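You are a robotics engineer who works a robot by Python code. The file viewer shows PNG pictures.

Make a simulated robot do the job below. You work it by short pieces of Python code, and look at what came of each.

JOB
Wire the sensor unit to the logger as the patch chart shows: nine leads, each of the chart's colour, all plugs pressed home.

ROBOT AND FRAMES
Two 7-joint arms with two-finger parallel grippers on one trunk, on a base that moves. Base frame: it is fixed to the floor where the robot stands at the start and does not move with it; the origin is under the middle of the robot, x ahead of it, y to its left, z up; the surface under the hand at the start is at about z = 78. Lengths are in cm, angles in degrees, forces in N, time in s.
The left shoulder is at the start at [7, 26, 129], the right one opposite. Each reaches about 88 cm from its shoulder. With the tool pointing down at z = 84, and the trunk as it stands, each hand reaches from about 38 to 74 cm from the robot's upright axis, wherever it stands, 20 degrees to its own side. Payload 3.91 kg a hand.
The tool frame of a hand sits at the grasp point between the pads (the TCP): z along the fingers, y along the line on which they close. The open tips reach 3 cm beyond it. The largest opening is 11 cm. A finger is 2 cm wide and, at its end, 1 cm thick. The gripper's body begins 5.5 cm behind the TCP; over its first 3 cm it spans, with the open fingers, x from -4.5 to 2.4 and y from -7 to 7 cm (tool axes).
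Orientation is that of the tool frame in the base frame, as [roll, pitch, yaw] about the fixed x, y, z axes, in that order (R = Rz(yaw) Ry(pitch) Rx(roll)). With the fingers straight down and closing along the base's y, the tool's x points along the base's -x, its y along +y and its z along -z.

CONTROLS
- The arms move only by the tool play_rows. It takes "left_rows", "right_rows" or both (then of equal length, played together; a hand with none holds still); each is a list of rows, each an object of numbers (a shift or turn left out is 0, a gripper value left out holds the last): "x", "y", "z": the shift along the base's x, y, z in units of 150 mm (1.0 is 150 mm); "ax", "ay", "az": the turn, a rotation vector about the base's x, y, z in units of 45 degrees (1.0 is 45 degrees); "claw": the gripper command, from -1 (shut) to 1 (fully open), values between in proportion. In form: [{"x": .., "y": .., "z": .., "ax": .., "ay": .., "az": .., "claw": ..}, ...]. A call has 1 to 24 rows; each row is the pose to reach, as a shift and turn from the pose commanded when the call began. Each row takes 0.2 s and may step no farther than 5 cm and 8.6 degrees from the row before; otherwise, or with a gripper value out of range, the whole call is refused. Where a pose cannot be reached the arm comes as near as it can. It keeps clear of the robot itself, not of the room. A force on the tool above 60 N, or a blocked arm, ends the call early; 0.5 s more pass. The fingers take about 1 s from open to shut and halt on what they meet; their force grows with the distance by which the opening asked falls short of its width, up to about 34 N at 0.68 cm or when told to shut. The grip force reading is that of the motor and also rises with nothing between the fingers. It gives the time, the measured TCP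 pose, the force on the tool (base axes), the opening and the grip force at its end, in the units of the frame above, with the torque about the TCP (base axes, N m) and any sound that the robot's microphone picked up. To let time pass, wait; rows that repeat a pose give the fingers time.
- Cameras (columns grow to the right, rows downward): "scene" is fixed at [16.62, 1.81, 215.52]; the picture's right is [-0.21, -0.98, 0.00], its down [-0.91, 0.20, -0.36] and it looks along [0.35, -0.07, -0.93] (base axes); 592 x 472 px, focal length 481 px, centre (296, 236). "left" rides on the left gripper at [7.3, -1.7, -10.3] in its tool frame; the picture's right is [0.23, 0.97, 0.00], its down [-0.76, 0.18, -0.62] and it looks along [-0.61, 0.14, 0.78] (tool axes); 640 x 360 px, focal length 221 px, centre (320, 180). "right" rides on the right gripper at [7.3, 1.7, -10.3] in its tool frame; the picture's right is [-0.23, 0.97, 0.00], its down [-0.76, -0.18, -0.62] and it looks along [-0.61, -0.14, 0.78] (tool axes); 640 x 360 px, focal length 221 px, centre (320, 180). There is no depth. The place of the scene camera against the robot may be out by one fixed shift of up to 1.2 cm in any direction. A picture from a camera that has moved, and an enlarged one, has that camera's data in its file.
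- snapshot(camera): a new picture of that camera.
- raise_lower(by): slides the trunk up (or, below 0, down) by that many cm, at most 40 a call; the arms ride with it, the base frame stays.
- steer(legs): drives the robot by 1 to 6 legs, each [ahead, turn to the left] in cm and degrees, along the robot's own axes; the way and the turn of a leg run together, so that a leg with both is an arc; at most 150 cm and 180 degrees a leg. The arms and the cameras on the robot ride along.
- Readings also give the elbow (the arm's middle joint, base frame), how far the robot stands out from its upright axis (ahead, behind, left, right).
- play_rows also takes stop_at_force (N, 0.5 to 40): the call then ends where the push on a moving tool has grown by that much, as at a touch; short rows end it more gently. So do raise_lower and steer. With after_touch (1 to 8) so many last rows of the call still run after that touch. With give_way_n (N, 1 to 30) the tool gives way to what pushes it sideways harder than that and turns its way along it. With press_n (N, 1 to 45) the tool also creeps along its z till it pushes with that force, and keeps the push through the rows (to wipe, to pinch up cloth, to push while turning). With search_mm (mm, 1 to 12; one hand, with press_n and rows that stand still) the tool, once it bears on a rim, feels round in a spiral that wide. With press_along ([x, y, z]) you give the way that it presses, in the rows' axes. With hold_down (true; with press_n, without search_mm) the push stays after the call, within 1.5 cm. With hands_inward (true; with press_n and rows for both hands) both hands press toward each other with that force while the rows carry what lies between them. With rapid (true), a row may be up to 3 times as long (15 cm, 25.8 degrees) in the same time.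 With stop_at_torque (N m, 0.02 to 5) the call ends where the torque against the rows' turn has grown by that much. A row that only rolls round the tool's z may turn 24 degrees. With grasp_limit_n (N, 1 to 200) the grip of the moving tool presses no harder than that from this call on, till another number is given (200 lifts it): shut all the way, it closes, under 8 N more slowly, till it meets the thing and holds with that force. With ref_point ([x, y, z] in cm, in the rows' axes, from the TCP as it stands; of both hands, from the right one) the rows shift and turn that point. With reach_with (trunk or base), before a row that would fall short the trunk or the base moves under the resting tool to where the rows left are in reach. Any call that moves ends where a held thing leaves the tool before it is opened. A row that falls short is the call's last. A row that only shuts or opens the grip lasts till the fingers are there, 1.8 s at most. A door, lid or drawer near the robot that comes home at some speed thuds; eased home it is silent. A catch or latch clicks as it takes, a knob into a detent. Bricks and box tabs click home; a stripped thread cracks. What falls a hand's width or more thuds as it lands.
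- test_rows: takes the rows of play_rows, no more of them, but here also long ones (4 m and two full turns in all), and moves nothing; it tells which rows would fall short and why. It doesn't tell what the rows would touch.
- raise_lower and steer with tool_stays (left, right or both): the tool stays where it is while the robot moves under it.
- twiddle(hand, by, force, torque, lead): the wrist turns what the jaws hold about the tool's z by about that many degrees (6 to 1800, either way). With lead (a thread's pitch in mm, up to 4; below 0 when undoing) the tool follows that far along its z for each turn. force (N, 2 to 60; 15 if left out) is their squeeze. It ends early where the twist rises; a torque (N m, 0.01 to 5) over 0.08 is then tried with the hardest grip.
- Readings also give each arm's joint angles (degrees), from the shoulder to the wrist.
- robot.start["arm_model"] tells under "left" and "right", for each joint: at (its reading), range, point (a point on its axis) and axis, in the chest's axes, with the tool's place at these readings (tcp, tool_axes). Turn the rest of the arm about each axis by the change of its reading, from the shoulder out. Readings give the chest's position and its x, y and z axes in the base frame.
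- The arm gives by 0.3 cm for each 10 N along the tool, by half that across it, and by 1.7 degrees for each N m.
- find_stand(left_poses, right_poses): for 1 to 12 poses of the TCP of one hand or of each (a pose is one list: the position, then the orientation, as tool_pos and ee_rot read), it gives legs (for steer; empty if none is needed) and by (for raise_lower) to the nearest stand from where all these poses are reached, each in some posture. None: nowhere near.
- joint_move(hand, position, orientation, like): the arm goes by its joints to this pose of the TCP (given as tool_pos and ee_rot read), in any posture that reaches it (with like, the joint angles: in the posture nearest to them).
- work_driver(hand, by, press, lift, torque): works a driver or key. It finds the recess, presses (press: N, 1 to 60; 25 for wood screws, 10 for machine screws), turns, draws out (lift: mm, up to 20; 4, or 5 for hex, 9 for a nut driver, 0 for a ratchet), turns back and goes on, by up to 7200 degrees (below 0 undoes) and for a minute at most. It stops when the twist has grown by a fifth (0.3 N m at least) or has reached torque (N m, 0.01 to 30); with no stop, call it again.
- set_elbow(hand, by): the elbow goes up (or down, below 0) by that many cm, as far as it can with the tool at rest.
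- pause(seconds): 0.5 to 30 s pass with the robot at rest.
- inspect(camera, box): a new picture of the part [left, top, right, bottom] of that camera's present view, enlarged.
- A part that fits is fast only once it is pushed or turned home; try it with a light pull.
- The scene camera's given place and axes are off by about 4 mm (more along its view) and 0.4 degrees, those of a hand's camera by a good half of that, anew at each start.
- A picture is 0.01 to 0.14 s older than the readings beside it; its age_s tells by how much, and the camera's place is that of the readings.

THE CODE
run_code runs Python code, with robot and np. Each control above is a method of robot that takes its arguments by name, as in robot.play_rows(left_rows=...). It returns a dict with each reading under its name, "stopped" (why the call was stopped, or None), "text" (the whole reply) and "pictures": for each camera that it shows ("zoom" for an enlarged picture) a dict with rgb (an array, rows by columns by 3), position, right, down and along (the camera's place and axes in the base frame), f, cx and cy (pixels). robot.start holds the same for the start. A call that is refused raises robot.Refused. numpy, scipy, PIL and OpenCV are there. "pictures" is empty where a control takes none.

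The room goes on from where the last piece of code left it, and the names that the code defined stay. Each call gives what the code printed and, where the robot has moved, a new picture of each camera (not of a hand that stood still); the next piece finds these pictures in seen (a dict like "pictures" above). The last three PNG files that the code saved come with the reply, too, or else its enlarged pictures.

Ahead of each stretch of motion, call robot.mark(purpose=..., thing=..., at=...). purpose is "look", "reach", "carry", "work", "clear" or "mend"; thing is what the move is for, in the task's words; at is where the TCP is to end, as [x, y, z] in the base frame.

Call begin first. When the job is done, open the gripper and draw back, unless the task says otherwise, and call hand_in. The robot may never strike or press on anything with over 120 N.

Request:
begin()

```text
The code runs in /workdir/runs/start0.
clock: 0.0
left_tool_pos: [31.63, -1.89, 103.43]
left_ee_rot: [-180.0, 0.0, -180.0]
left_contact_force: [-0.6, 0.0, 0.3]
left_ft_torque: [0.04, 0.0, 0.01]
left_opening: 10.99
left_finger_force: 0.0
left_joint angles: [114.1, -11.4, -111.6, 124.3, -55.4, 5.7, -137.2]
left_elbow: [40.8, 15.61, 143.06]
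right_tool_pos: [37.58, -50.51, 107.22]
right_ee_rot: [180.0, 0.0, -180.0]
right_contact_force: [0.1, 1.0, 0.3]
right_ft_torque: [0.05, 0.01, 0.02]
right_opening: 10.99
right_finger_force: 0.0
right_joint angles: [-26.3, 118.1, 10.1, 120.6, -61.2, 12.3, 132.8]
right_elbow: [18.05, -58.89, 143.98]
trunk travel left (down, up): [-80.0, 14.0]
robot x, y, heading: [-0.17, 0.11, 0.1]
stands out: [49.1, 28.4, 32.7, 67.5]
chest position: [0.05, 0.01, 128.93]
chest axes: [[1.0, 0.0, -0.0001], [0.0, 1.0, 0.0003], [0.0001, -0.0003, 1.0]]
at 0 s; pictures: scene, right, left
```

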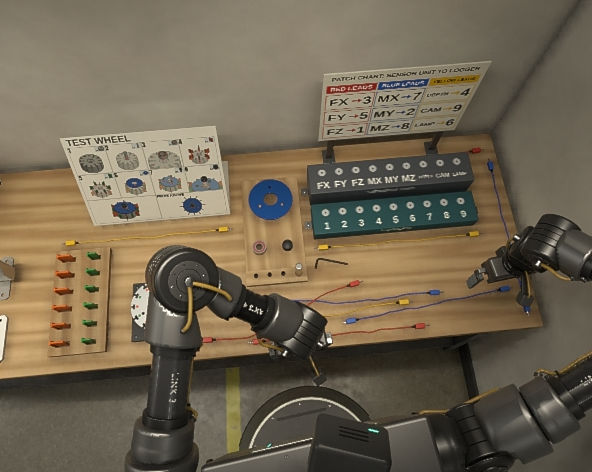

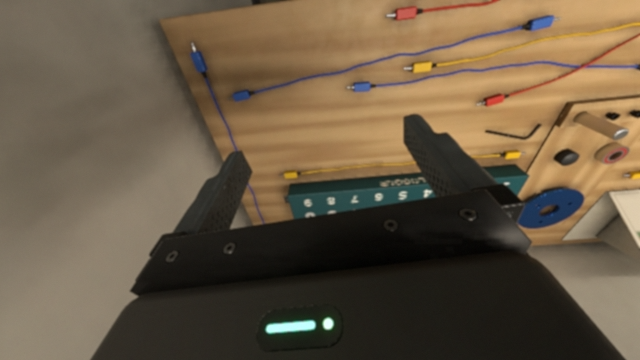

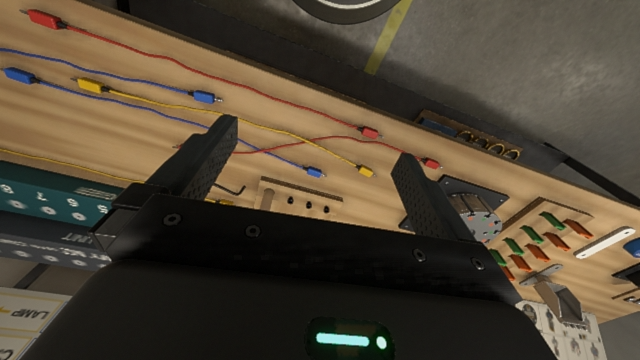

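```python
import numpy as np
from PIL import Image
print(robot.start.keys())
for k,v in robot.start['pictures'].items():
    print(k,{a:(b if a!='rgb' else b.shape) for a,b in v.items()})
print(robot.start['arm_model'])
def zoom(cam,box,name):
    r=robot.inspect(camera=cam,box=box)
    p=r['pictures']['zoom']
    Image.fromarray(p['rgb']).save(name)
    print(name,p['rgb'].shape,{a:b for a,b in p.items() if a!='rgb'})
    return p
z1=zoom('scene',[310,50,500,150],'z1.png')
z2=zoom('scene',[295,135,505,260],'z2.png')
z3=zoom('scene',[310,250,550,360],'z3.png')
```

```text
dict_keys(['stopped', 'text', 'clock', 'left_tool_pos', 'left_ee_rot', 'left_contact_force', 'left_ft_torque', 'left_opening', 'left_finger_force', 'left_joint angles', 'left_elbow', 'right_tool_pos', 'right_ee_rot', 'right_contact_force', 'right_ft_torque', 'right_opening', 'right_finger_force', 'right_joint angles', 'right_elbow', 'trunk travel left (down, up)', 'robot x, y, heading', 'stands out', 'chest position', 'chest axes', 'pictures', 'arm_model'])
scene {'position': array([ 16.62,   1.81, 215.52]), 'right': array([-0.2094, -0.9778,  0.    ]), 'down': array([-0.9131,  0.1956, -0.3579]), 'along': array([ 0.35  , -0.075 , -0.9338]), 'f': 480.6, 'cx': 296.0, 'cy': 236.0, 'age_s': 0.099, 'rgb': (472, 592, 3)}
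right {'position': array([ 30.23, -48.77, 117.5 ]), 'right': array([2.261e-01, 9.741e-01, 2.000e-04]), 'down': array([ 0.7621, -0.177 ,  0.6228]), 'along': array([ 0.6068, -0.1407, -0.7823]), 'f': 220.7, 'cx': 320.0, 'cy': 180.0, 'age_s': 0.11, 'rgb': (360, 640, 3)}
left {'position': array([ 24.31,  -3.56, 113.56]), 'right': array([-2.280e-01,  9.737e-01, -3.000e-04]), 'down': array([0.7621, 0.1786, 0.6224]), 'along': array([ 0.6061,  0.1416, -0.7827]), 'f': 220.7, 'cx': 320.0, 'cy': 180.0, 'age_s': 0.089, 'rgb': (360, 640, 3)}
{'left': {'at': [114.08, -11.35, -111.59, 124.29, -55.44, 5.68, -137.15], 'range': [[-66.0, 170.0], [-23.0, 147.0], [-147.0, 147.0], [2.0, 144.0], [-84.0, 84.0], [-115.0, 115.0], [-172.0, 172.0]], 'point': [[6.98, 18.81, 0.0], [6.98, 26.05, 0.0], [17.14, 23.82, 4.54], [40.8, 15.78, 13.87], [31.04, -1.23, 1.08], [31.6, -1.75, -6.64], [31.61, -1.75, -12.14]], 'axis': [[0.0, -1.0, 0.0003], [-0.4081, 0.0002, 0.9129], [-0.8951, 0.1967, -0.4002], [0.4456, 0.3606, -0.8194], [-0.73, 0.6761, -0.0995], [0.6795, 0.7337, 0.0001], [-0.0004, 0.0002, 1.0]], 'slides': [False, False, False, False, False, False, False], 'tcp': [31.61, -1.76, -25.64], 'tool_axes': [[-1.0, -0.0008, -0.0004], [-0.0008, 1.0, -0.0002], [0.0004, -0.0002, -1.0]]}, 'right': {'at': [-26.29, 118.13, 10.11, 120.55, -61.2, 12.29, 132.76], 'range': [[-66.0, 170.0], [-23.0, 147.0], [-147.0, 147.0], [2.0, 144.0], [-84.0, 84.0], [-115.0, 115.0], [-172.0, 172.0]], 'point': [[6.98, -18.74, 0.01], [6.98, -25.98, 0.02], [9.35, -35.99, 4.82], [17.83, -59.09, 15.1], [36.44, -49.26, 4.83], [37.56, -50.47, -2.74], [37.56, -50.48, -8.24]], 'axis': [[0.0, -1.0, 0.0003], [-0.8966, 0.0001, 0.4428], [0.2087, -0.8818, 0.4229], [0.227, 0.4643, 0.8561], [0.6633, -0.7173, 0.2132], [0.7342, 0.6789, -0.0001], [0.0002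, -0.0003, -1.0]], 'slides': [False, False, False, False, False, False, False], 'tcp': [37.56, -50.48, -21.74], 'tool_axes': [[-1.0, 0.0001, -0.0002], [0.0001, 1.0, -0.0003], [0.0002, -0.0003, -1.0]]}}
z1.png (472, 592, 3) {'position': array([ 16.62,   1.81, 215.52]), 'right': array([-0.2094, -0.9778,  0.    ]), 'down': array([-0.9131,  0.1956, -0.3579]), 'along': array([ 0.35  , -0.075 , -0.9338]), 'f': 1497.5, 'cx': -43.6, 'cy': 659.7, 'age_s': 0.099}
z2.png (472, 592, 3) {'position': array([ 16.62,   1.81, 215.52]), 'right': array([-0.2094, -0.9778,  0.    ]), 'down': array([-0.9131,  0.1956, -0.3579]), 'along': array([ 0.35  , -0.075 , -0.9338]), 'f': 1354.9, 'cx': 2.8, 'cy': 344.5, 'age_s': 0.099}
z3.png (472, 592, 3) {'position': array([ 16.62,   1.81, 215.52]), 'right': array([-0.2094, -0.9778,  0.    ]), 'down': array([-0.9131,  0.1956, -0.3579]), 'along': array([ 0.35  , -0.075 , -0.9338]), 'f': 1185.5, 'cx': -34.5, 'cy': 65.8, 'age_s': 0.099}
at 0 s; pictures: z1.png, z2.png, z3.png
```

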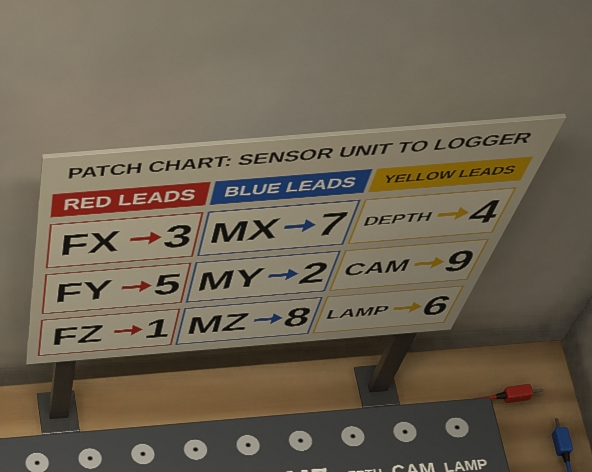

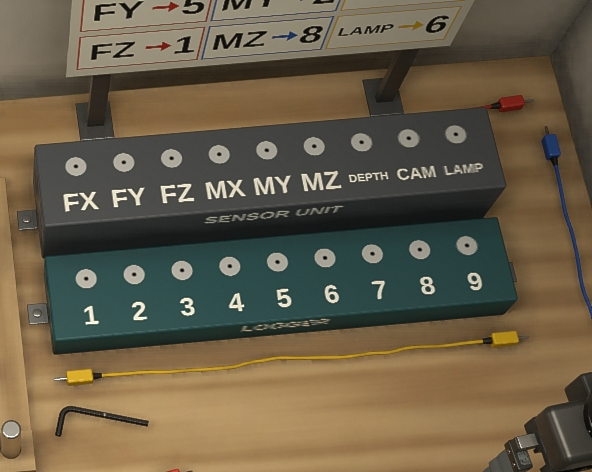

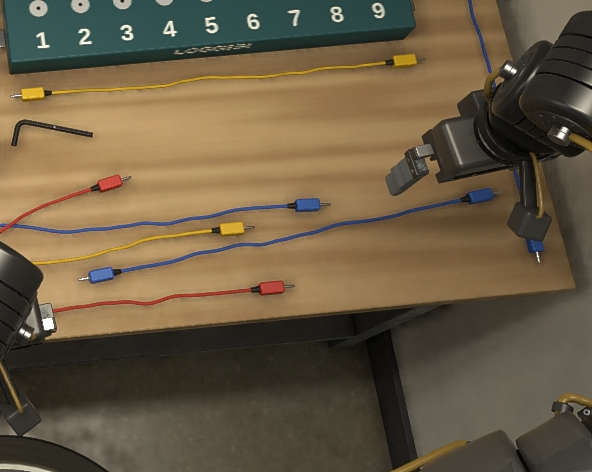

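```python
z1=zoom('scene',[40,200,250,360],'z1.png')
z2=zoom('scene',[180,260,380,380],'z2.png')
z3=zoom('scene',[290,120,400,200],'z3.png')
```

```text
z1.png (472, 592, 3) {'position': array([ 16.62,   1.81, 215.52]), 'right': array([-0.2094, -0.9778,  0.    ]), 'down': array([-0.9131,  0.1956, -0.3579]), 'along': array([ 0.35  , -0.075 , -0.9338]), 'f': 1354.9, 'cx': 721.7, 'cy': 112.0, 'age_s': 0.099}
z2.png (472, 592, 3) {'position': array([ 16.62,   1.81, 215.52]), 'right': array([-0.2094, -0.9778,  0.    ]), 'down': array([-0.9131,  0.1956, -0.3579]), 'along': array([ 0.35  , -0.075 , -0.9338]), 'f': 1422.6, 'cx': 343.4, 'cy': -12.6, 'age_s': 0.099}
z3.png (472, 592, 3) {'position': array([ 16.62,   1.81, 215.52]), 'right': array([-0.2094, -0.9778,  0.    ]), 'down': array([-0.9131,  0.1956, -0.3579]), 'along': array([ 0.35  , -0.075 , -0.9338]), 'f': 2586.6, 'cx': 32.3, 'cy': 645.0, 'age_s': 0.099}
at 0 s; pictures: z1.png, z2.png, z3.png
```

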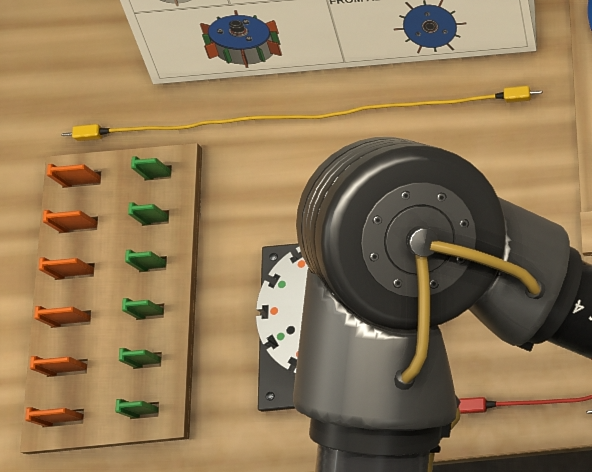

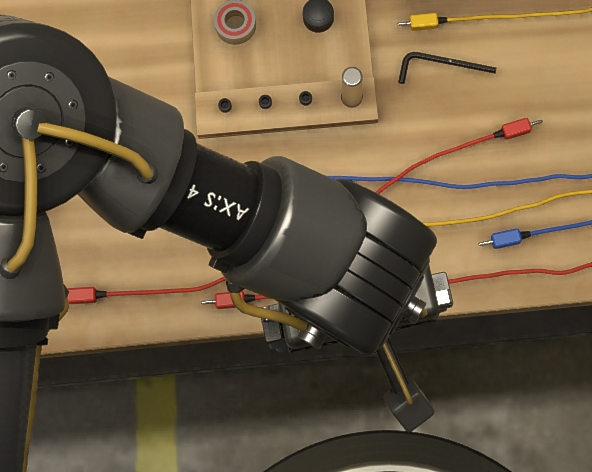

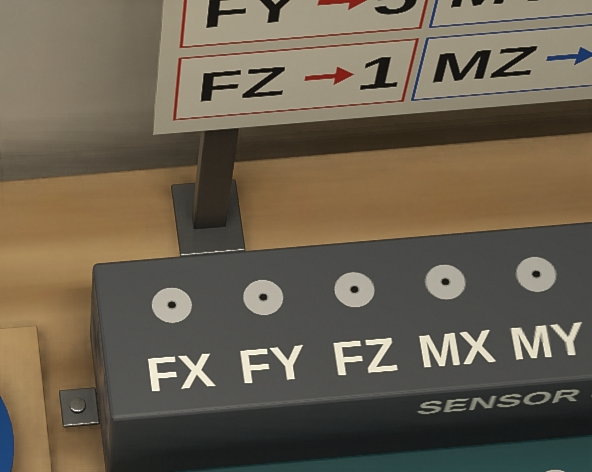

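```python
z1=zoom('left',[0,0,320,180],'z1.png')
z2=zoom('left',[240,80,480,215],'z2.png')
z3=zoom('right',[160,0,460,170],'z3.png')
```

```text
z1.png (360, 640, 3) {'position': array([ 24.31,  -3.56, 113.56]), 'right': array([-2.280e-01,  9.737e-01, -3.000e-04]), 'down': array([0.7621, 0.1786, 0.6224]), 'along': array([ 0.6061,  0.1416, -0.7827]), 'f': 441.4, 'cx': 640.0, 'cy': 360.0, 'age_s': 0.089}
z2.png (360, 640, 3) {'position': array([ 24.31,  -3.56, 113.56]), 'right': array([-2.280e-01,  9.737e-01, -3.000e-04]), 'down': array([0.7621, 0.1786, 0.6224]), 'along': array([ 0.6061,  0.1416, -0.7827]), 'f': 588.6, 'cx': 213.3, 'cy': 266.7, 'age_s': 0.089}
z3.png (360, 640, 3) {'position': array([ 30.23, -48.77, 117.5 ]), 'right': array([2.261e-01, 9.741e-01, 2.000e-04]), 'down': array([ 0.7621, -0.177 ,  0.6228]), 'along': array([ 0.6068, -0.1407, -0.7823]), 'f': 467.4, 'cx': 341.2, 'cy': 381.2, 'age_s': 0.11}
at 0 s; pictures: z1.png, z2.png, z3.png
```

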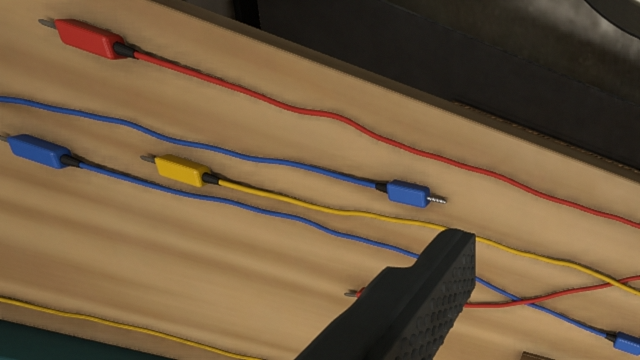

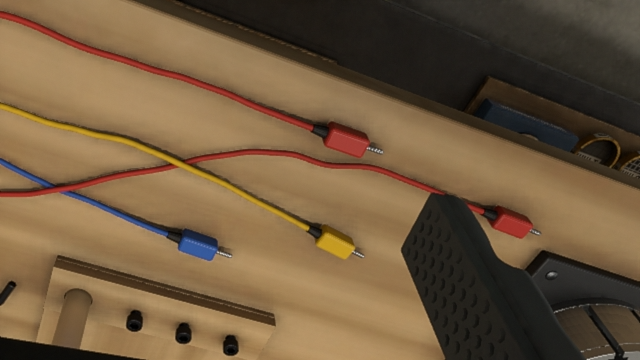

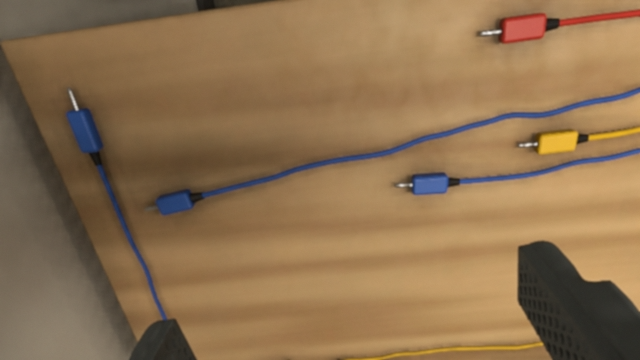

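```python
np.set_printoptions(precision=2,suppress=True)
def ray(p,u,v):
    d=p['along']+p['right']*(u-p['cx'])/p['f']+p['down']*(v-p['cy'])/p['f']
    return np.array(p['position'],float),d/np.linalg.norm(d)
def bp(p,u,v,z):
    o,d=ray(p,u,v); return o+d*(z-o[2])/d[2]
def proj(p,X):
    X=np.array(X,float)-p['position']
    z=X@p['along']; return np.array([p['cx']+p['f']*(X@p['right'])/z,p['cy']+p['f']*(X@p['down'])/z])
def tri(obs):
    A=np.zeros((3,3));b=np.zeros(3)
    for p,u,v in obs:
        o,d=ray(p,u,v);M=np.eye(3)-np.outer(d,d);A+=M;b+=M@o
    X=np.linalg.solve(A,b)
    return X,[np.linalg.norm(np.cross(X-ray(p,u,v)[0],ray(p,u,v)[1])) for p,u,v in obs]
S0=robot.start['pictures']['scene'];L0=robot.start['pictures']['left'];R0=robot.start['pictures']['right']
for n,(u,v) in dict(R1a=(420,326),R2a=(355,284),R2b=(207,340),R1b=(257,342),R3a=(476,151),B1a=(434,293),B2a=(350,321),B2b=(505,289),B3a=(490,165),B3b=(527,310),Y1a=(323,247),Y1b=(473,234),Y2a=(403,302),Y3a=(70,243),Y3b=(222,229),corner=(542,326),cornerfar=(490,134),edge=(0,378)).items():
    print(n,bp(S0,u,v,78.5))
print(tri([(S0,420,326),(L0,43,19),(R0,405,13)]))
print(tri([(S0,434,293),(L0,19,75),(R0,362,86)]))
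print(tri([(S0,403,302),(L0,90,85),(R0,422,67)]))
# ortho image
def ortho(p,x0,x1,y0,y1,z,s):
    import cv2
    H=int((x1-x0)*s);W=int((y1-y0)*s)
    X=x1-(np.arange(H)+.5)/s;Y=y1-(np.arange(W)+.5)/s
    YY,XX=np.meshgrid(Y,X)
    P=np.stack([XX,YY,np.full_like(XX,z)],-1)-p['position']
    d=P@p['along'];u=p['cx']+p['f']*(P@p['right'])/d;v=p['cy']+p['f']*(P@p['down'])/d
    u[d<=0]=-100
    return cv2.remap(p['rgb'],u.astype(np.float32),v.astype(np.float32),cv2.INTER_CUBIC)
import cv2
def grid(im,x0,x1,y0,y1,s,step=10):
    im=im.copy()
    for x in np.arange(np.ceil(x0/step)*step,x1,step):
        r=int((x1-x)*s);cv2.line(im,(0,r),(im.shape[1],r),(255,255,255),1);cv2.putText(im,'%g'%x,(2,r-2),0,.4,(0,255,0),1)
    for y in np.arange(np.ceil(y0/step)*step,y1,step):
        c=int((y1-y)*s);cv2.line(im,(c,0),(c,im.shape[0]),(255,255,255),1);cv2.putText(im,'%g'%y,(c+2,12),0,.4,(0,255,0),1)
    return im
im=grid(ortho(S0,10,100,-90,70,78.3,8),10,100,-90,70,8)
Image.fromarray(im).save('o.png')
```

```text
R1a [ 33.73 -37.98  78.5 ]
R2a [ 49.56 -22.99  78.5 ]
R2b [42.52 21.92 78.5 ]
R1b [39.03  8.23 78.5 ]
R3a [ 84.79 -73.08  78.5 ]
B1a [ 42.11 -44.87  78.5 ]
B2a [ 39.29 -18.84  78.5 ]
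B2b [ 38.9  -65.58  78.5 ]
B3a [ 78.89 -75.74  78.5 ]
B3b [ 31.69 -69.53  78.5 ]
Y1a [ 62.78 -16.44  78.5 ]
Y1b [ 57.28 -62.26  78.5 ]
Y2a [ 41.43 -35.25  78.5 ]
Y3a [80.12 58.38 78.5 ]
Y3b [74.99 12.54 78.5 ]
corner [ 26.45 -71.96  78.5 ]
cornerfar [ 89.98 -79.84  78.5 ]
edge [44.19 78.92 78.5 ]
(array([ 33.74, -37.59,  79.01]), [np.float64(0.24462987849052875), np.float64(0.14147432651089104), np.float64(0.15667245078774925)])
(array([ 42.1 , -44.48,  79.01]), [np.float64(0.22629142830986895), np.float64(0.12146022576837197), np.float64(0.1417053009153247)])
(array([ 41.34, -34.92,  79.07]), [np.float64(0.1714296681829202), np.float64(0.13334113637016984), np.float64(0.12998580788493863)])
at 0 s; pictures: o.png
```

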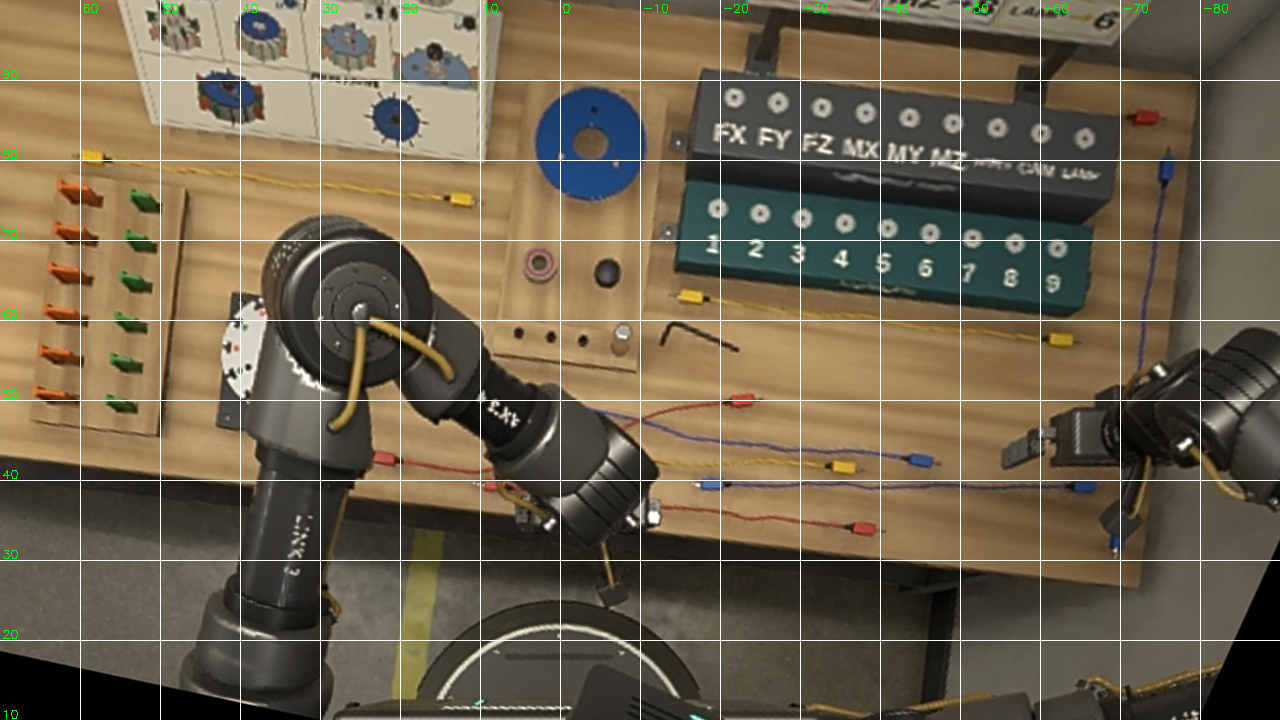

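```python
zA=zoom('right',[270,140,450,241],'z1.png')
zB=zoom('left',[0,170,160,280],'z2.png')
zC=zoom('left',[230,110,390,200],'z3.png')
```

```text
z1.png (360, 640, 3) {'position': array([ 30.23, -48.77, 117.5 ]), 'right': array([0.23, 0.97, 0.  ]), 'down': array([ 0.76, -0.18,  0.62]), 'along': array([ 0.61, -0.14, -0.78]), 'f': 784.8, 'cx': 177.8, 'cy': 142.7, 'age_s': 0.11}
z2.png (360, 640, 3) {'position': array([ 24.31,  -3.56, 113.56]), 'right': array([-0.23,  0.97, -0.  ]), 'down': array([0.76, 0.18, 0.62]), 'along': array([ 0.61,  0.14, -0.78]), 'f': 722.4, 'cx': 1047.3, 'cy': 32.7, 'age_s': 0.089}
z3.png (360, 640, 3) {'position': array([ 24.31,  -3.56, 113.56]), 'right': array([-0.23,  0.97, -0.  ]), 'down': array([0.76, 0.18, 0.62]), 'along': array([ 0.61,  0.14, -0.78]), 'f': 882.9, 'cx': 360.0, 'cy': 280.0, 'age_s': 0.089}
at 0 s; pictures: z1.png, z2.png, z3.png
```

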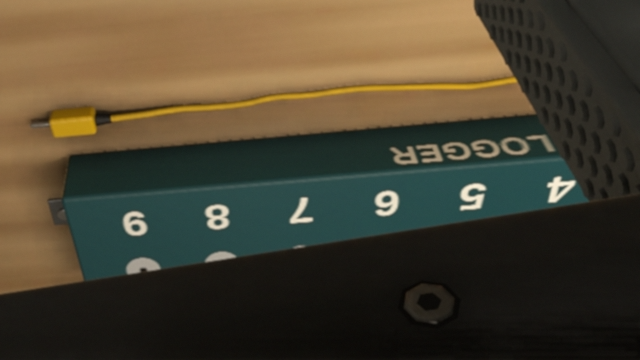

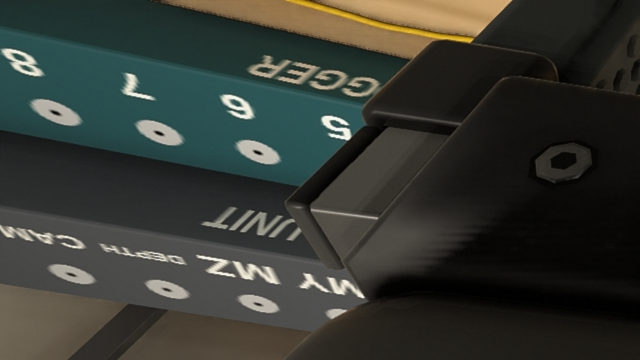

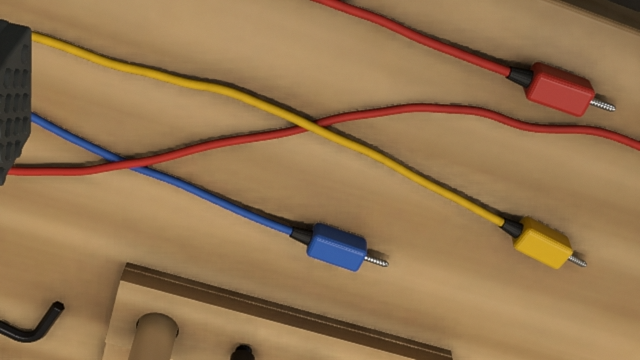

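```python
zD=zoom('scene',[410,130,510,210],'z1.png')
zE=zoom('scene',[400,170,500,250],'z2.png')
zF=zoom('scene',[295,175,395,255],'z3.png')
```

```text
z1.png (472, 592, 3) {'position': array([ 16.62,   1.81, 215.52]), 'right': array([-0.21, -0.98,  0.  ]), 'down': array([-0.91,  0.2 , -0.36]), 'along': array([ 0.35, -0.07, -0.93]), 'f': 2835.6, 'cx': -671.6, 'cy': 625.4, 'age_s': 0.099}
z2.png (472, 592, 3) {'position': array([ 16.62,   1.81, 215.52]), 'right': array([-0.21, -0.98,  0.  ]), 'down': array([-0.91,  0.2 , -0.36]), 'along': array([ 0.35, -0.07, -0.93]), 'f': 2835.6, 'cx': -612.6, 'cy': 389.4, 'age_s': 0.099}
z3.png (472, 592, 3) {'position': array([ 16.62,   1.81, 215.52]), 'right': array([-0.21, -0.98,  0.  ]), 'down': array([-0.91,  0.2 , -0.36]), 'along': array([ 0.35, -0.07, -0.93]), 'f': 2835.6, 'cx': 6.9, 'cy': 359.9, 'age_s': 0.099}
at 0 s; pictures: z1.png, z2.png, z3.png
```

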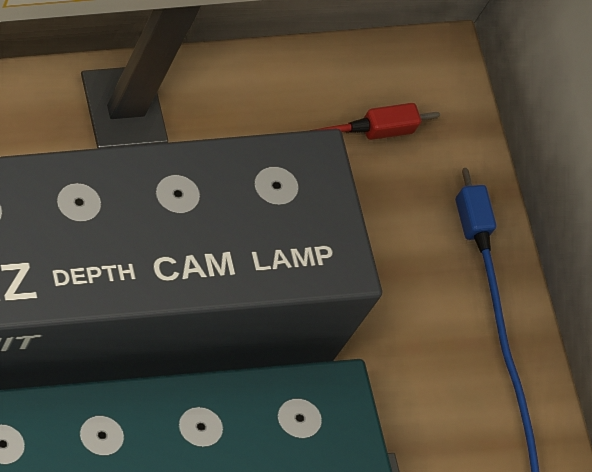

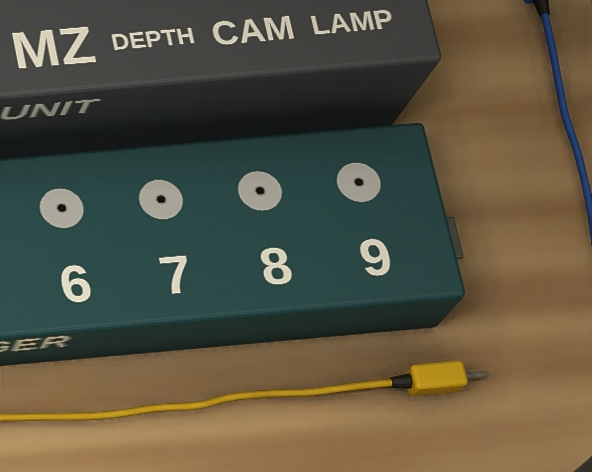

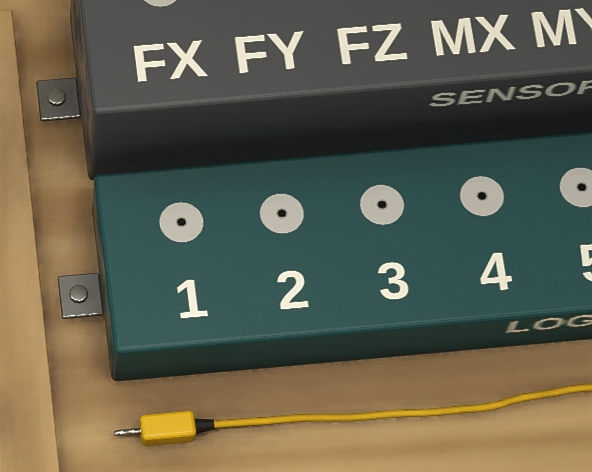

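```python
print('L6',tri([(zE,61.5,208),(zB,258.5,152.5)]))
print('L7',tri([(zE,161,199),(zB,159.5,133)]))
print('L8',tri([(zE,260,190.5),(zB,55.5,113)]))
print('L9',tri([(zE,359,182),(zA,143,270)]))
print('9',tri([(zE,375,257),(zA,135,223)]))
print('6',tri([(zE,76,284),(zA,386,203),(zB,238,107)]))
print('cornerTop',tri([(zE,464,294),(zA,64,198)]))
print('cornerBot',tri([(zE,436,326),(zA,70,156)]))
print('CAM',tri([(zD,178,193.5),(zB,71,273.5)]))
print('DEPTH',tri([(zD,79,202),(zB,167,289)]))
zG=robot.inspect(camera='scene',box=[300,150,480,240])['pictures']['zoom']
def blobs(p,thr=110):
    g=p['rgb'].astype(float); m=(g.min(2)>thr).astype(np.uint8)
    cs,h=cv2.findContours(m,cv2.RETR_CCOMP,cv2.CHAIN_APPROX_NONE)
    out=[]
    for c,hh in zip(cs,h[0]):
        if hh[3]==-1 and hh[2]!=-1 and len(c)>20:
            e=cv2.fitEllipse(c);A=cv2.contourArea(c)
            if A/(np.pi*e[1][0]*e[1][1]/4)>.93 and cv2.contourArea(cs[hh[2]])<.15*A: out.append((e[0][0]+.5,e[0][1]+.5,e[1][0],e[1][1]))
    return np.array(sorted(out))
b=blobs(zG,95);print(b)
Image.fromarray(zG['rgb']).save('z1.png')
im=grid(ortho(zC,36,50,-8,16,78.7,40),36,50,-8,16,40,step=2);Image.fromarray(im).save('z2.png')
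print('wall',bp(S0,465,350,0),bp(S0,488,395,0))
```

```text
L6 (array([ 69.24, -44.77,  82.34]), [np.float64(0.27555569013334064), np.float64(0.27555569013336756)])
L7 (array([ 68.66, -49.98,  82.32]), [np.float64(0.2520953361593798), np.float64(0.2520953361593769)])
L8 (array([ 68.04, -55.13,  82.36]), [np.float64(0.24131694030287074), np.float64(0.24131694030288312)])
L9 (array([ 66.87, -59.82,  83.04]), [np.float64(0.2903279887360455), np.float64(0.2903279887360749)])
9 (array([ 62.68, -59.23,  83.04]), [np.float64(0.295535850101617), np.float64(0.29553585010162625)])
6 (array([ 64.79, -43.98,  82.58]), [np.float64(0.37728098921105396), np.float64(0.16987524528545478), np.float64(0.24755604571911813)])
cornerTop (array([ 59.85, -62.95,  82.89]), [np.float64(0.3602882440194956), np.float64(0.3602882440194669)])
cornerBot (array([ 59.69, -62.87,  79.09]), [np.float64(0.2814925354799315), np.float64(0.2814925354799191)])
CAM (array([ 79.4 , -56.45,  86.37]), [np.float64(0.2304546031802956), np.float64(0.23045460318030558)])
DEPTH (array([ 79.99, -51.24,  86.39]), [np.float64(0.25623323182627566), np.float64(0.25623323182629587)])
[[ 72.12 163.15  20.94  24.41]
 [ 84.16 294.12  21.49  24.3 ]
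 [128.07 158.47  20.56  24.35]
 [140.18 289.24  21.45  24.15]
 [183.67 153.64  20.42  24.43]
 [195.97 284.39  21.32  23.85]
 [239.31 149.05  20.71  24.26]
 [251.68 279.56  21.15  24.29]
 [294.8  144.39  20.39  24.01]
 [307.25 274.81  21.01  24.  ]
 [350.16 139.65  20.23  23.93]
 [362.71 269.91  20.88  24.25]
 [405.3  135.04  19.99  24.09]
 [418.03 265.04  20.82  24.  ]
 [460.4  130.42  19.93  24.04]
 [473.22 260.21  20.56  24.24]
 [515.23 125.66  19.75  23.71]
 [528.27 255.42  20.19  24.  ]]
wall [ 29.27 -76.99   0.  ] [  9.3  -80.31   0.  ]
at 0 s; pictures: z1.png, z2.png
```

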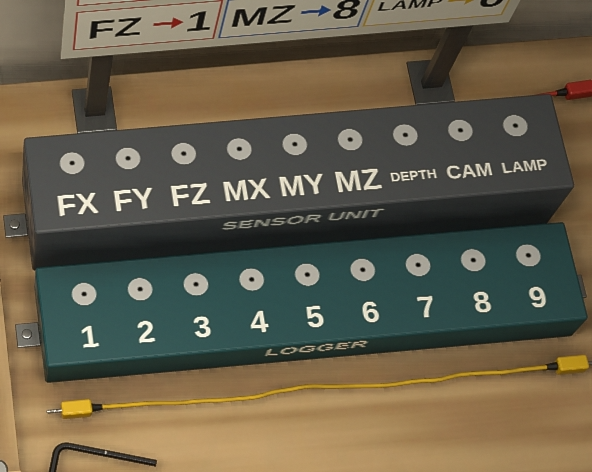

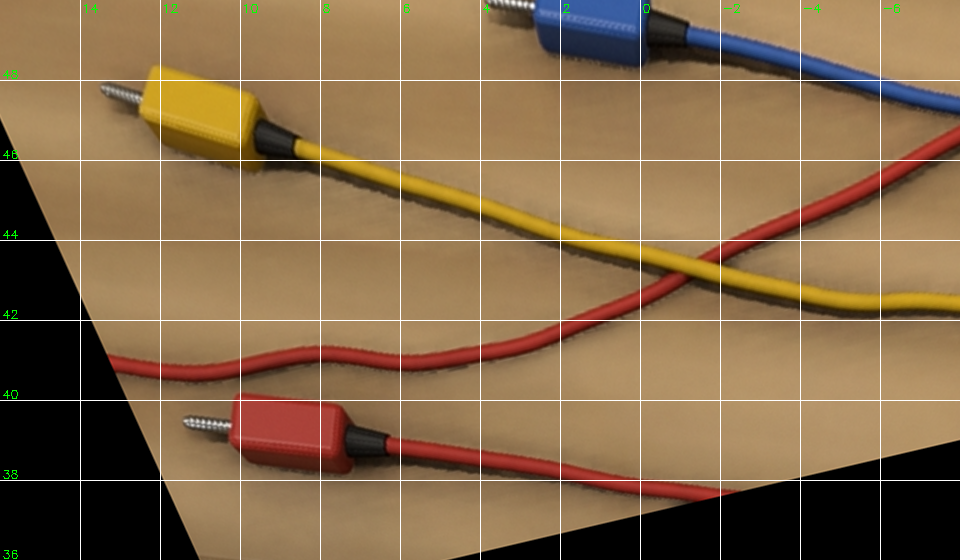

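```python
zH=zoom('left',[0,240,213,360],'z1.png')
zI=zoom('left',[400,90,640,360],'z2.png')
zJ=zoom('scene',[200,300,560,472],'z3.png')
```

```text
z1.png (360, 640, 3) {'position': array([ 24.31,  -3.56, 113.56]), 'right': array([-0.23,  0.97, -0.  ]), 'down': array([0.76, 0.18, 0.62]), 'along': array([ 0.61,  0.14, -0.78]), 'f': 662.2, 'cx': 960.0, 'cy': -180.0, 'age_s': 0.089}
z2.png (360, 640, 3) {'position': array([ 24.31,  -3.56, 113.56]), 'right': array([-0.23,  0.97, -0.  ]), 'down': array([0.76, 0.18, 0.62]), 'along': array([ 0.61,  0.14, -0.78]), 'f': 294.3, 'cx': 213.3, 'cy': 120.0, 'age_s': 0.089}
z3.png (472, 592, 3) {'position': array([ 16.62,   1.81, 215.52]), 'right': array([-0.21, -0.98,  0.  ]), 'down': array([-0.91,  0.2 , -0.36]), 'along': array([ 0.35, -0.07, -0.93]), 'f': 790.4, 'cx': 157.9, 'cy': 83.9, 'age_s': 0.099}
at 0 s; pictures: z1.png, z2.png, z3.png
```

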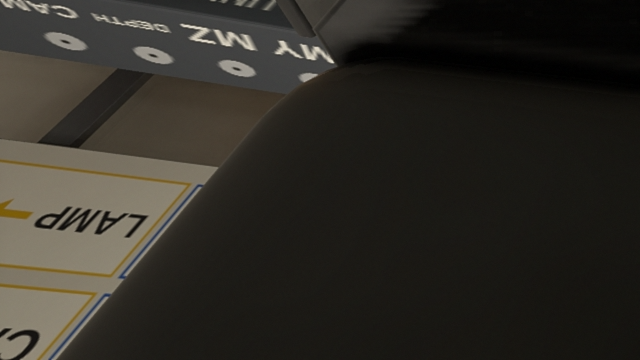

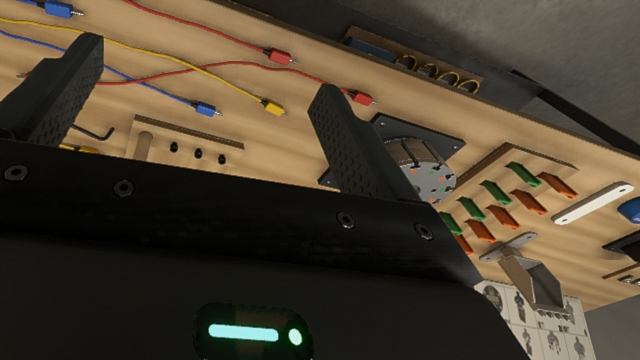

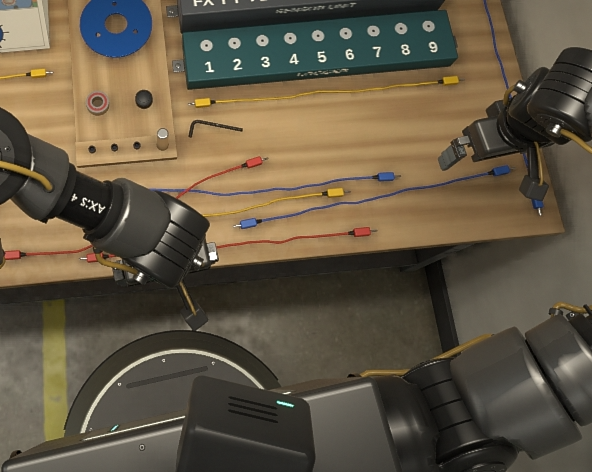

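```python
from scipy.spatial.transform import Rotation as Rot
TH=np.radians(-6.6)
U=np.array([np.cos(TH),np.sin(TH),0]);V=np.array([-np.sin(TH),np.cos(TH),0]);Z=np.array([0,0,1.])
def uv(p): p=np.array(p,float); return np.array([p@U,p@V,p[2]])
def xy(q): return q[0]*U+q[1]*V+q[2]*Z
zK=robot.inspect(camera='scene',box=[310,50,500,150])['pictures']['zoom']
X,_=tri([(zK,355,312),(zH,92,221)]);print('LAMP txt',uv(X),_)
# chart plane vertical? corners at given u
def bpu(p,a,b,u0):
    o,d=ray(p,a,b);return uv(o+d*(u0-o@U)/(d@U))
for c in [(27,363),(450,328),(565,115),(43,155)]: print(c,bpu(zK,*c,uv(X)[0]))
print('foot',uv(bp(zD,99,148,79)),uv(bp(zD,167,141,79)),uv(bp(zD,83,72,79)),'post',uv(bp(zD,128,117,79)))
print('sensor back right',uv(bp(zD,343,132,86.5)),'front right',uv(bp(zD,381,293,86.5)))
print('logger back right',uv(bp(zD,363,360,82.5)),'front right',uv(bp(zE,464,294,82.5)),'front left',uv(bp(zF,111,349,82.5)),'back left',uv(bp(zF,95,178,82.5)))
print('R3',uv(bp(zD,393,121,79.1)),'B3',uv(bp(zD,476,211,79.1)),'bench corner',uv(bp(zD,472,21,78.4)),uv(bp(S0,542,326,78.4)))
# shelf edge: plane through scene camera and edge line, and the left camera
for z in [0,10,15,20,25,30,35,40,50,70]:
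    print(z,uv(bp(zJ,100,299,z))[:2],uv(bp(zJ,380,272,z))[:2],'| left',uv(bp(L0,300,42,z))[:2],uv(bp(L0,540,140,z))[:2])
print('wall',uv(bp(zJ,455,345,0)),uv(bp(zJ,440,265,0)))
def Rtool(zdir,xhint):
    z=np.array(zdir,float);z/=np.linalg.norm(z);x=np.array(xhint,float);x-=z*(x@z);x/=np.linalg.norm(x)
    return np.stack([x,np.cross(z,x),z],1)
def eul(R): return Rot.from_matrix(R).as_euler('xyz',degrees=True)
def pickR(a,th):
    a=np.array(a,float);a/=np.linalg.norm(a);t=np.radians(th)
    return Rtool(-Z*np.cos(t)+a*np.sin(t),-a)
P=xy([92.6,-62.6,81.5])
for th in [0,20,35]:
    print(th,robot.find_stand(right_poses=[list(P)+list(eul(pickR(-V,th)))])['text'])
    print(th,'L',robot.find_stand(left_poses=[list(P)+list(eul(pickR(-V,th)))])['text'])
```

```text
LAMP txt [ 94.23 -41.69  94.39] [np.float64(0.18231542351924623), np.float64(0.18231542351927257)]
(27, 363) [ 94.23 -10.67  90.05]
(450, 328) [ 94.23 -52.41  90.03]
(565, 115) [ 94.23 -52.32 119.98]
(43, 155) [ 94.23 -10.6  120.09]
foot [ 92.38 -46.27  79.  ] [ 92.46 -50.09  79.  ] [ 97.25 -46.32  79.  ] post [ 94.17 -48.25  79.  ]
sensor back right [ 87.93 -56.39  86.5 ] front right [ 78.47 -56.22  86.5 ]
logger back right [ 76.64 -56.25  82.5 ] front right [ 66.99 -56.21  82.5 ] front left [67.14 -6.44 82.5 ] back left [76.61 -6.65 82.5 ]
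R3 [ 92.46 -62.75  79.1 ] B3 [ 86.48 -65.96  79.1 ] bench corner [ 98.79 -69.01  78.4 ] [ 34.56 -68.5   78.4 ]
0 [39.36 16.87] [ 39.19 -58.2 ] | left [39.67 -4.68] [ 39.14 138.75]
10 [38.29 16.26] [ 38.13 -55.33] | left [38.34 -4.34] [ 37.85 126.46]
15 [37.76 15.95] [ 37.6  -53.89] | left [37.67 -4.16] [ 37.21 120.32]
20 [37.22 15.65] [ 37.07 -52.46] | left [37.01 -3.99] [ 36.57 114.18]
25 [36.69 15.34] [ 36.54 -51.02] | left [36.34 -3.82] [ 35.93 108.04]
30 [36.15 15.03] [ 36.   -49.58] | left [35.68 -3.64] [ 35.28 101.9 ]
35 [35.62 14.73] [ 35.47 -48.15] | left [35.01 -3.47] [34.64 95.76]
40 [35.08 14.42] [ 34.94 -46.71] | left [34.35 -3.29] [34.   89.61]
50 [34.01 13.81] [ 33.88 -43.84] | left [33.02 -2.95] [32.72 77.33]
70 [31.87 12.59] [ 31.76 -38.09] | left [30.35 -2.25] [30.15 52.76]
wall [ 19.03 -73.92   0.  ] [ 39.47 -74.59   0.  ]
0 legs: None
by: None
0 L legs: None
by: None
20 legs: None
by: None
20 L legs: None
by: None
35 legs: None
by: None
35 L legs: None
by: None
at 0 s; pictures: scene, 021_zoom.png
```

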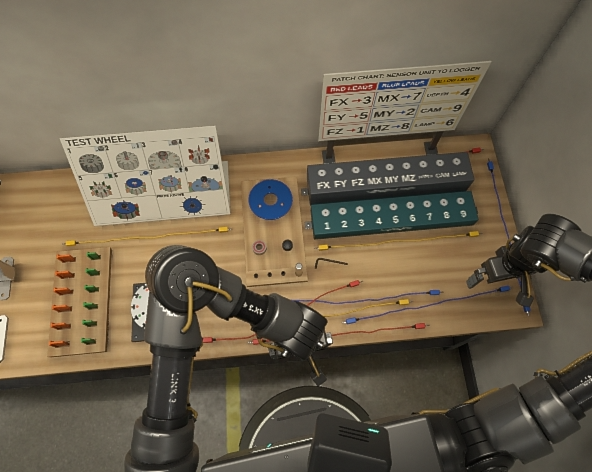

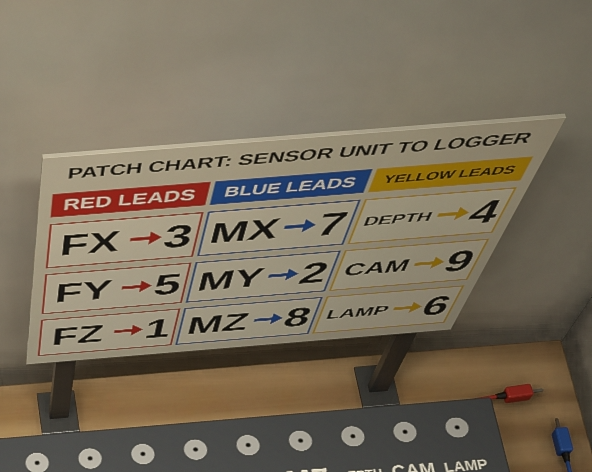

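```python
from scipy.optimize import least_squares
AM=robot.start['arm_model']
class Arm:
    def __init__(s,h):
        m=AM[h];s.q0=np.array(m['at']);s.P=np.array(m['point']);s.A=np.array(m['axis']);s.A/=np.linalg.norm(s.A,axis=1)[:,None]
        s.tcp=np.array(m['tcp']);s.R=np.array(m['tool_axes']).T;s.lim=np.array(m['range'])
    def fk(s,q):
        R=np.eye(3);t=np.zeros(3);pts=[];axs=[]
        for i in range(7):
            p=R@s.P[i]+t;a=R@s.A[i];pts.append(p);axs.append(a)
            th=np.radians(q[i]-s.q0[i]);K=np.array([[0,-a[2],a[1]],[a[2],0,-a[0]],[-a[1],a[0],0]])
            Ri=np.eye(3)+np.sin(th)*K+(1-np.cos(th))*K@K
            t=Ri@(t-p)+p;R=Ri@R
        return R@s.tcp+t,R@s.R,np.array(pts),np.array(axs)
    def ik(s,p,R,q,qref=None,wn=0.0,it=60,margin=3):
        q=np.array(q,float);lo=s.lim[:,0]+margin;hi=s.lim[:,1]-margin
        for k in range(it):
            t,Rc,pts,ax=s.fk(q)
            e=np.r_[p-t,20*Rot.from_matrix(R@Rc.T).as_rotvec()]
            if np.linalg.norm(e)<.02 and (wn==0 or k>15): break
            J=np.vstack([np.cross(ax,t-pts).T,20*ax.T])
            w=np.ones(7)
            for _ in range(2):
                Jw=J*w;Ji=Jw.T@np.linalg.inv(Jw@Jw.T+1.0*np.eye(6))
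                dq=np.degrees(Ji@e)*w
                if qref is not None and wn>0 and k<15: dq+=w*((np.eye(7)-Ji@Jw)@(wn*(qref-q)*w))
                blk=((q<=lo+1e-6)&(dq<0))|((q>=hi-1e-6)&(dq>0))
                if not blk.any(): break
                w[blk]=0
            m=np.abs(dq).max()
            if m>20: dq*=20/m
            q=np.clip(q+dq,lo,hi)
        t,Rc,pts,ax=s.fk(q)
        return q,np.linalg.norm(p-t),np.degrees(np.linalg.norm(Rot.from_matrix(R@Rc.T).as_rotvec()))
ARM={h:Arm(h) for h in('left','right')}
for q in ([0,0,0,2,0,0,0],[0,0,0,90,0,0,0],[90,0,0,2,0,0,0],[90,0,0,2,30,0,0],[90,0,0,2,0,30,0],[0,90,0,2,0,0,0]):
    t,R,pts,ax=ARM['right'].fk(np.array(q,float));print(q,'tcp',t,'x',R[:,0],'z',R[:,2],'\n   elbow',pts[3],'j5',pts[4],'j6',pts[5])
d=[np.linalg.norm(ARM['right'].fk(np.array([0,0,0,e,0,0,0.]))[2][5]-ARM['right'].P[1]) for e in (2,10,20,30,40,60,90,120,144)];print(np.array(d))
r=robot.test_rows(right_rows=[{'x':1.5,'y':0,'z':-0.5},{'x':3,'y':0,'z':-1}]);print(r['text']);print(r.keys())
```

```text
[0, 0, 0, 2, 0, 0, 0] tcp [  8.73 -25.99 -87.86] x [-1.    0.   -0.04] z [ 0.04 -0.   -1.  ] 
   elbow [ 10.08 -25.99 -37.82] j5 [  7.8  -25.99 -61.13] j6 [  8.07 -25.99 -68.87]
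[0, 0, 0, 90, 0, 0, 0] tcp [ 60.04 -25.98 -40.92] x [ 0. -0. -1.] z [ 1. -0.  0.] 
   elbow [ 10.08 -25.99 -37.82] j5 [ 33.3  -25.98 -40.92] j6 [ 41.04 -25.99 -40.92]
[90, 0, 0, 2, 0, 0, 0] tcp [ 94.85 -25.96   1.76] x [ 0.04 -0.   -1.  ] z [1.   0.   0.04] 
   elbow [ 44.81 -25.97   3.12] j5 [ 68.12 -25.97   0.83] j6 [ 75.86 -25.97   1.1 ]
[90, 0, 0, 2, 30, 0, 0] tcp [ 91.27 -39.33   1.64] x [ 0.04 -0.   -1.  ] z [ 0.87 -0.5   0.03] 
   elbow [ 44.81 -25.97   3.12] j5 [ 68.12 -25.97   0.83] j6 [ 74.82 -29.84   1.07]
[90, 0, 0, 2, 0, 30, 0] tcp [ 91.98 -25.96  11.17] x [ 0.53 -0.   -0.85] z [0.85 0.   0.53] 
   elbow [ 44.81 -25.97   3.12] j5 [ 68.12 -25.97   0.83] j6 [ 75.86 -25.97   1.1 ]
[0, 90, 0, 2, 0, 0, 0] tcp [   8.72 -113.86    0.02] x [-1.   -0.03 -0.  ] z [ 0.03 -1.    0.  ] 
   elbow [ 10.08 -63.82   0.03] j5 [  7.79 -87.13   0.03] j6 [  8.06 -94.87   0.03]
[68.9  69.08 68.84 68.08 66.81 62.78 53.25 40.21 27.93]
right hand would fall short: row 1, 2 (row 1: joint 1, 2 at its end (1 is at the shoulder); short by 0.6 cm and 0.0 degrees; no clear posture reaches the last pose from here; it does with the base 20.0 cm ahead and 0.0 to the left; with reach_with the robot looks for a place from which the rows are in reach)
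dict_keys(['stopped', 'text', 'right hand would fall short', 'pictures'])
at 0 s; pictures: scene
```

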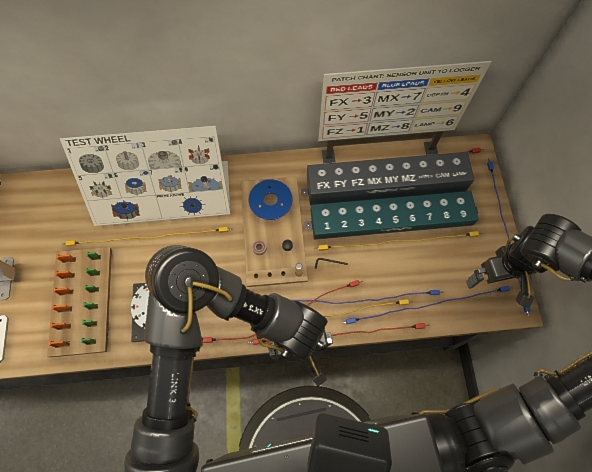

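```python
def pose(r,h): return np.array(r[h+'_tool_pos'],float),Rot.from_euler('xyz',r[h+'_ee_rot'],degrees=True).as_matrix()
def planeview(p,O,ex,ey,w,hh,s):
    # picture of the plane through O; ex to the right, ey down; w,hh = (min,max)
    a=np.arange(w[0],w[1],1/s)+.5/s;b=np.arange(hh[0],hh[1],1/s)+.5/s
    A,B=np.meshgrid(a,b);P=O+A[...,None]*ex+B[...,None]*ey-p['position']
    d=P@p['along'];u=p['cx']+p['f']*(P@p['right'])/d-.5;v=p['cy']+p['f']*(P@p['down'])/d-.5
    u[d<=0]=-100
    return cv2.remap(p['rgb'],u.astype(np.float32),v.astype(np.float32),cv2.INTER_CUBIC)
def gridv(im,w,hh,s,step=1,col=(255,255,255),al=.35):
    g=im.copy()
    for a in np.arange(np.ceil(w[0]/step)*step,w[1],step): c=int((a-w[0])*s);cv2.line(g,(c,0),(c,im.shape[0]),col,1)
    for b in np.arange(np.ceil(hh[0]/step)*step,hh[1],step): c=int((b-hh[0])*s);cv2.line(g,(0,c),(im.shape[1],c),col,1)
    g=cv2.addWeighted(g,al,im,1-al,0)
    for a in np.arange(np.ceil(w[0]/step)*step,w[1],step): cv2.putText(g,'%g'%a,(int((a-w[0])*s)+2,12),0,.4,(0,255,0),1)
    for b in np.arange(np.ceil(hh[0]/step)*step,hh[1],step): cv2.putText(g,'%g'%b,(2,int((b-hh[0])*s)-2),0,.4,(0,255,0),1)
    return g
def gam(im,g=.6): return (255*(im/255.)**g).astype(np.uint8)
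tp,tR=pose(robot.start,'left')
zf1=robot.inspect(camera='left',box=[340,130,520,250])['pictures']['zoom']
zf2=robot.inspect(camera='left',box=[100,100,280,220])['pictures']['zoom']
ims=[gridv(gam(planeview(z_,tp+tR[:,1]*y_,tR[:,0],tR[:,2],(-4,4),(-6,5),50)),(-4,4),(-6,5),50) for z_,y_ in((zf1,5.5),(zf2,-5.5))]
Image.fromarray(np.hstack(ims)).save('z1.png')
Image.fromarray(np.vstack([gam(zf1['rgb']),gam(zf2['rgb'])])).save('z2.png')
zf3=robot.inspect(camera='scene',box=[455,205,592,315])['pictures']['zoom'];Image.fromarray(gam(zf3['rgb'],.7)).save('z3.png')
```

```text
at 0 s; pictures: z1.png, z2.png, z3.png
```

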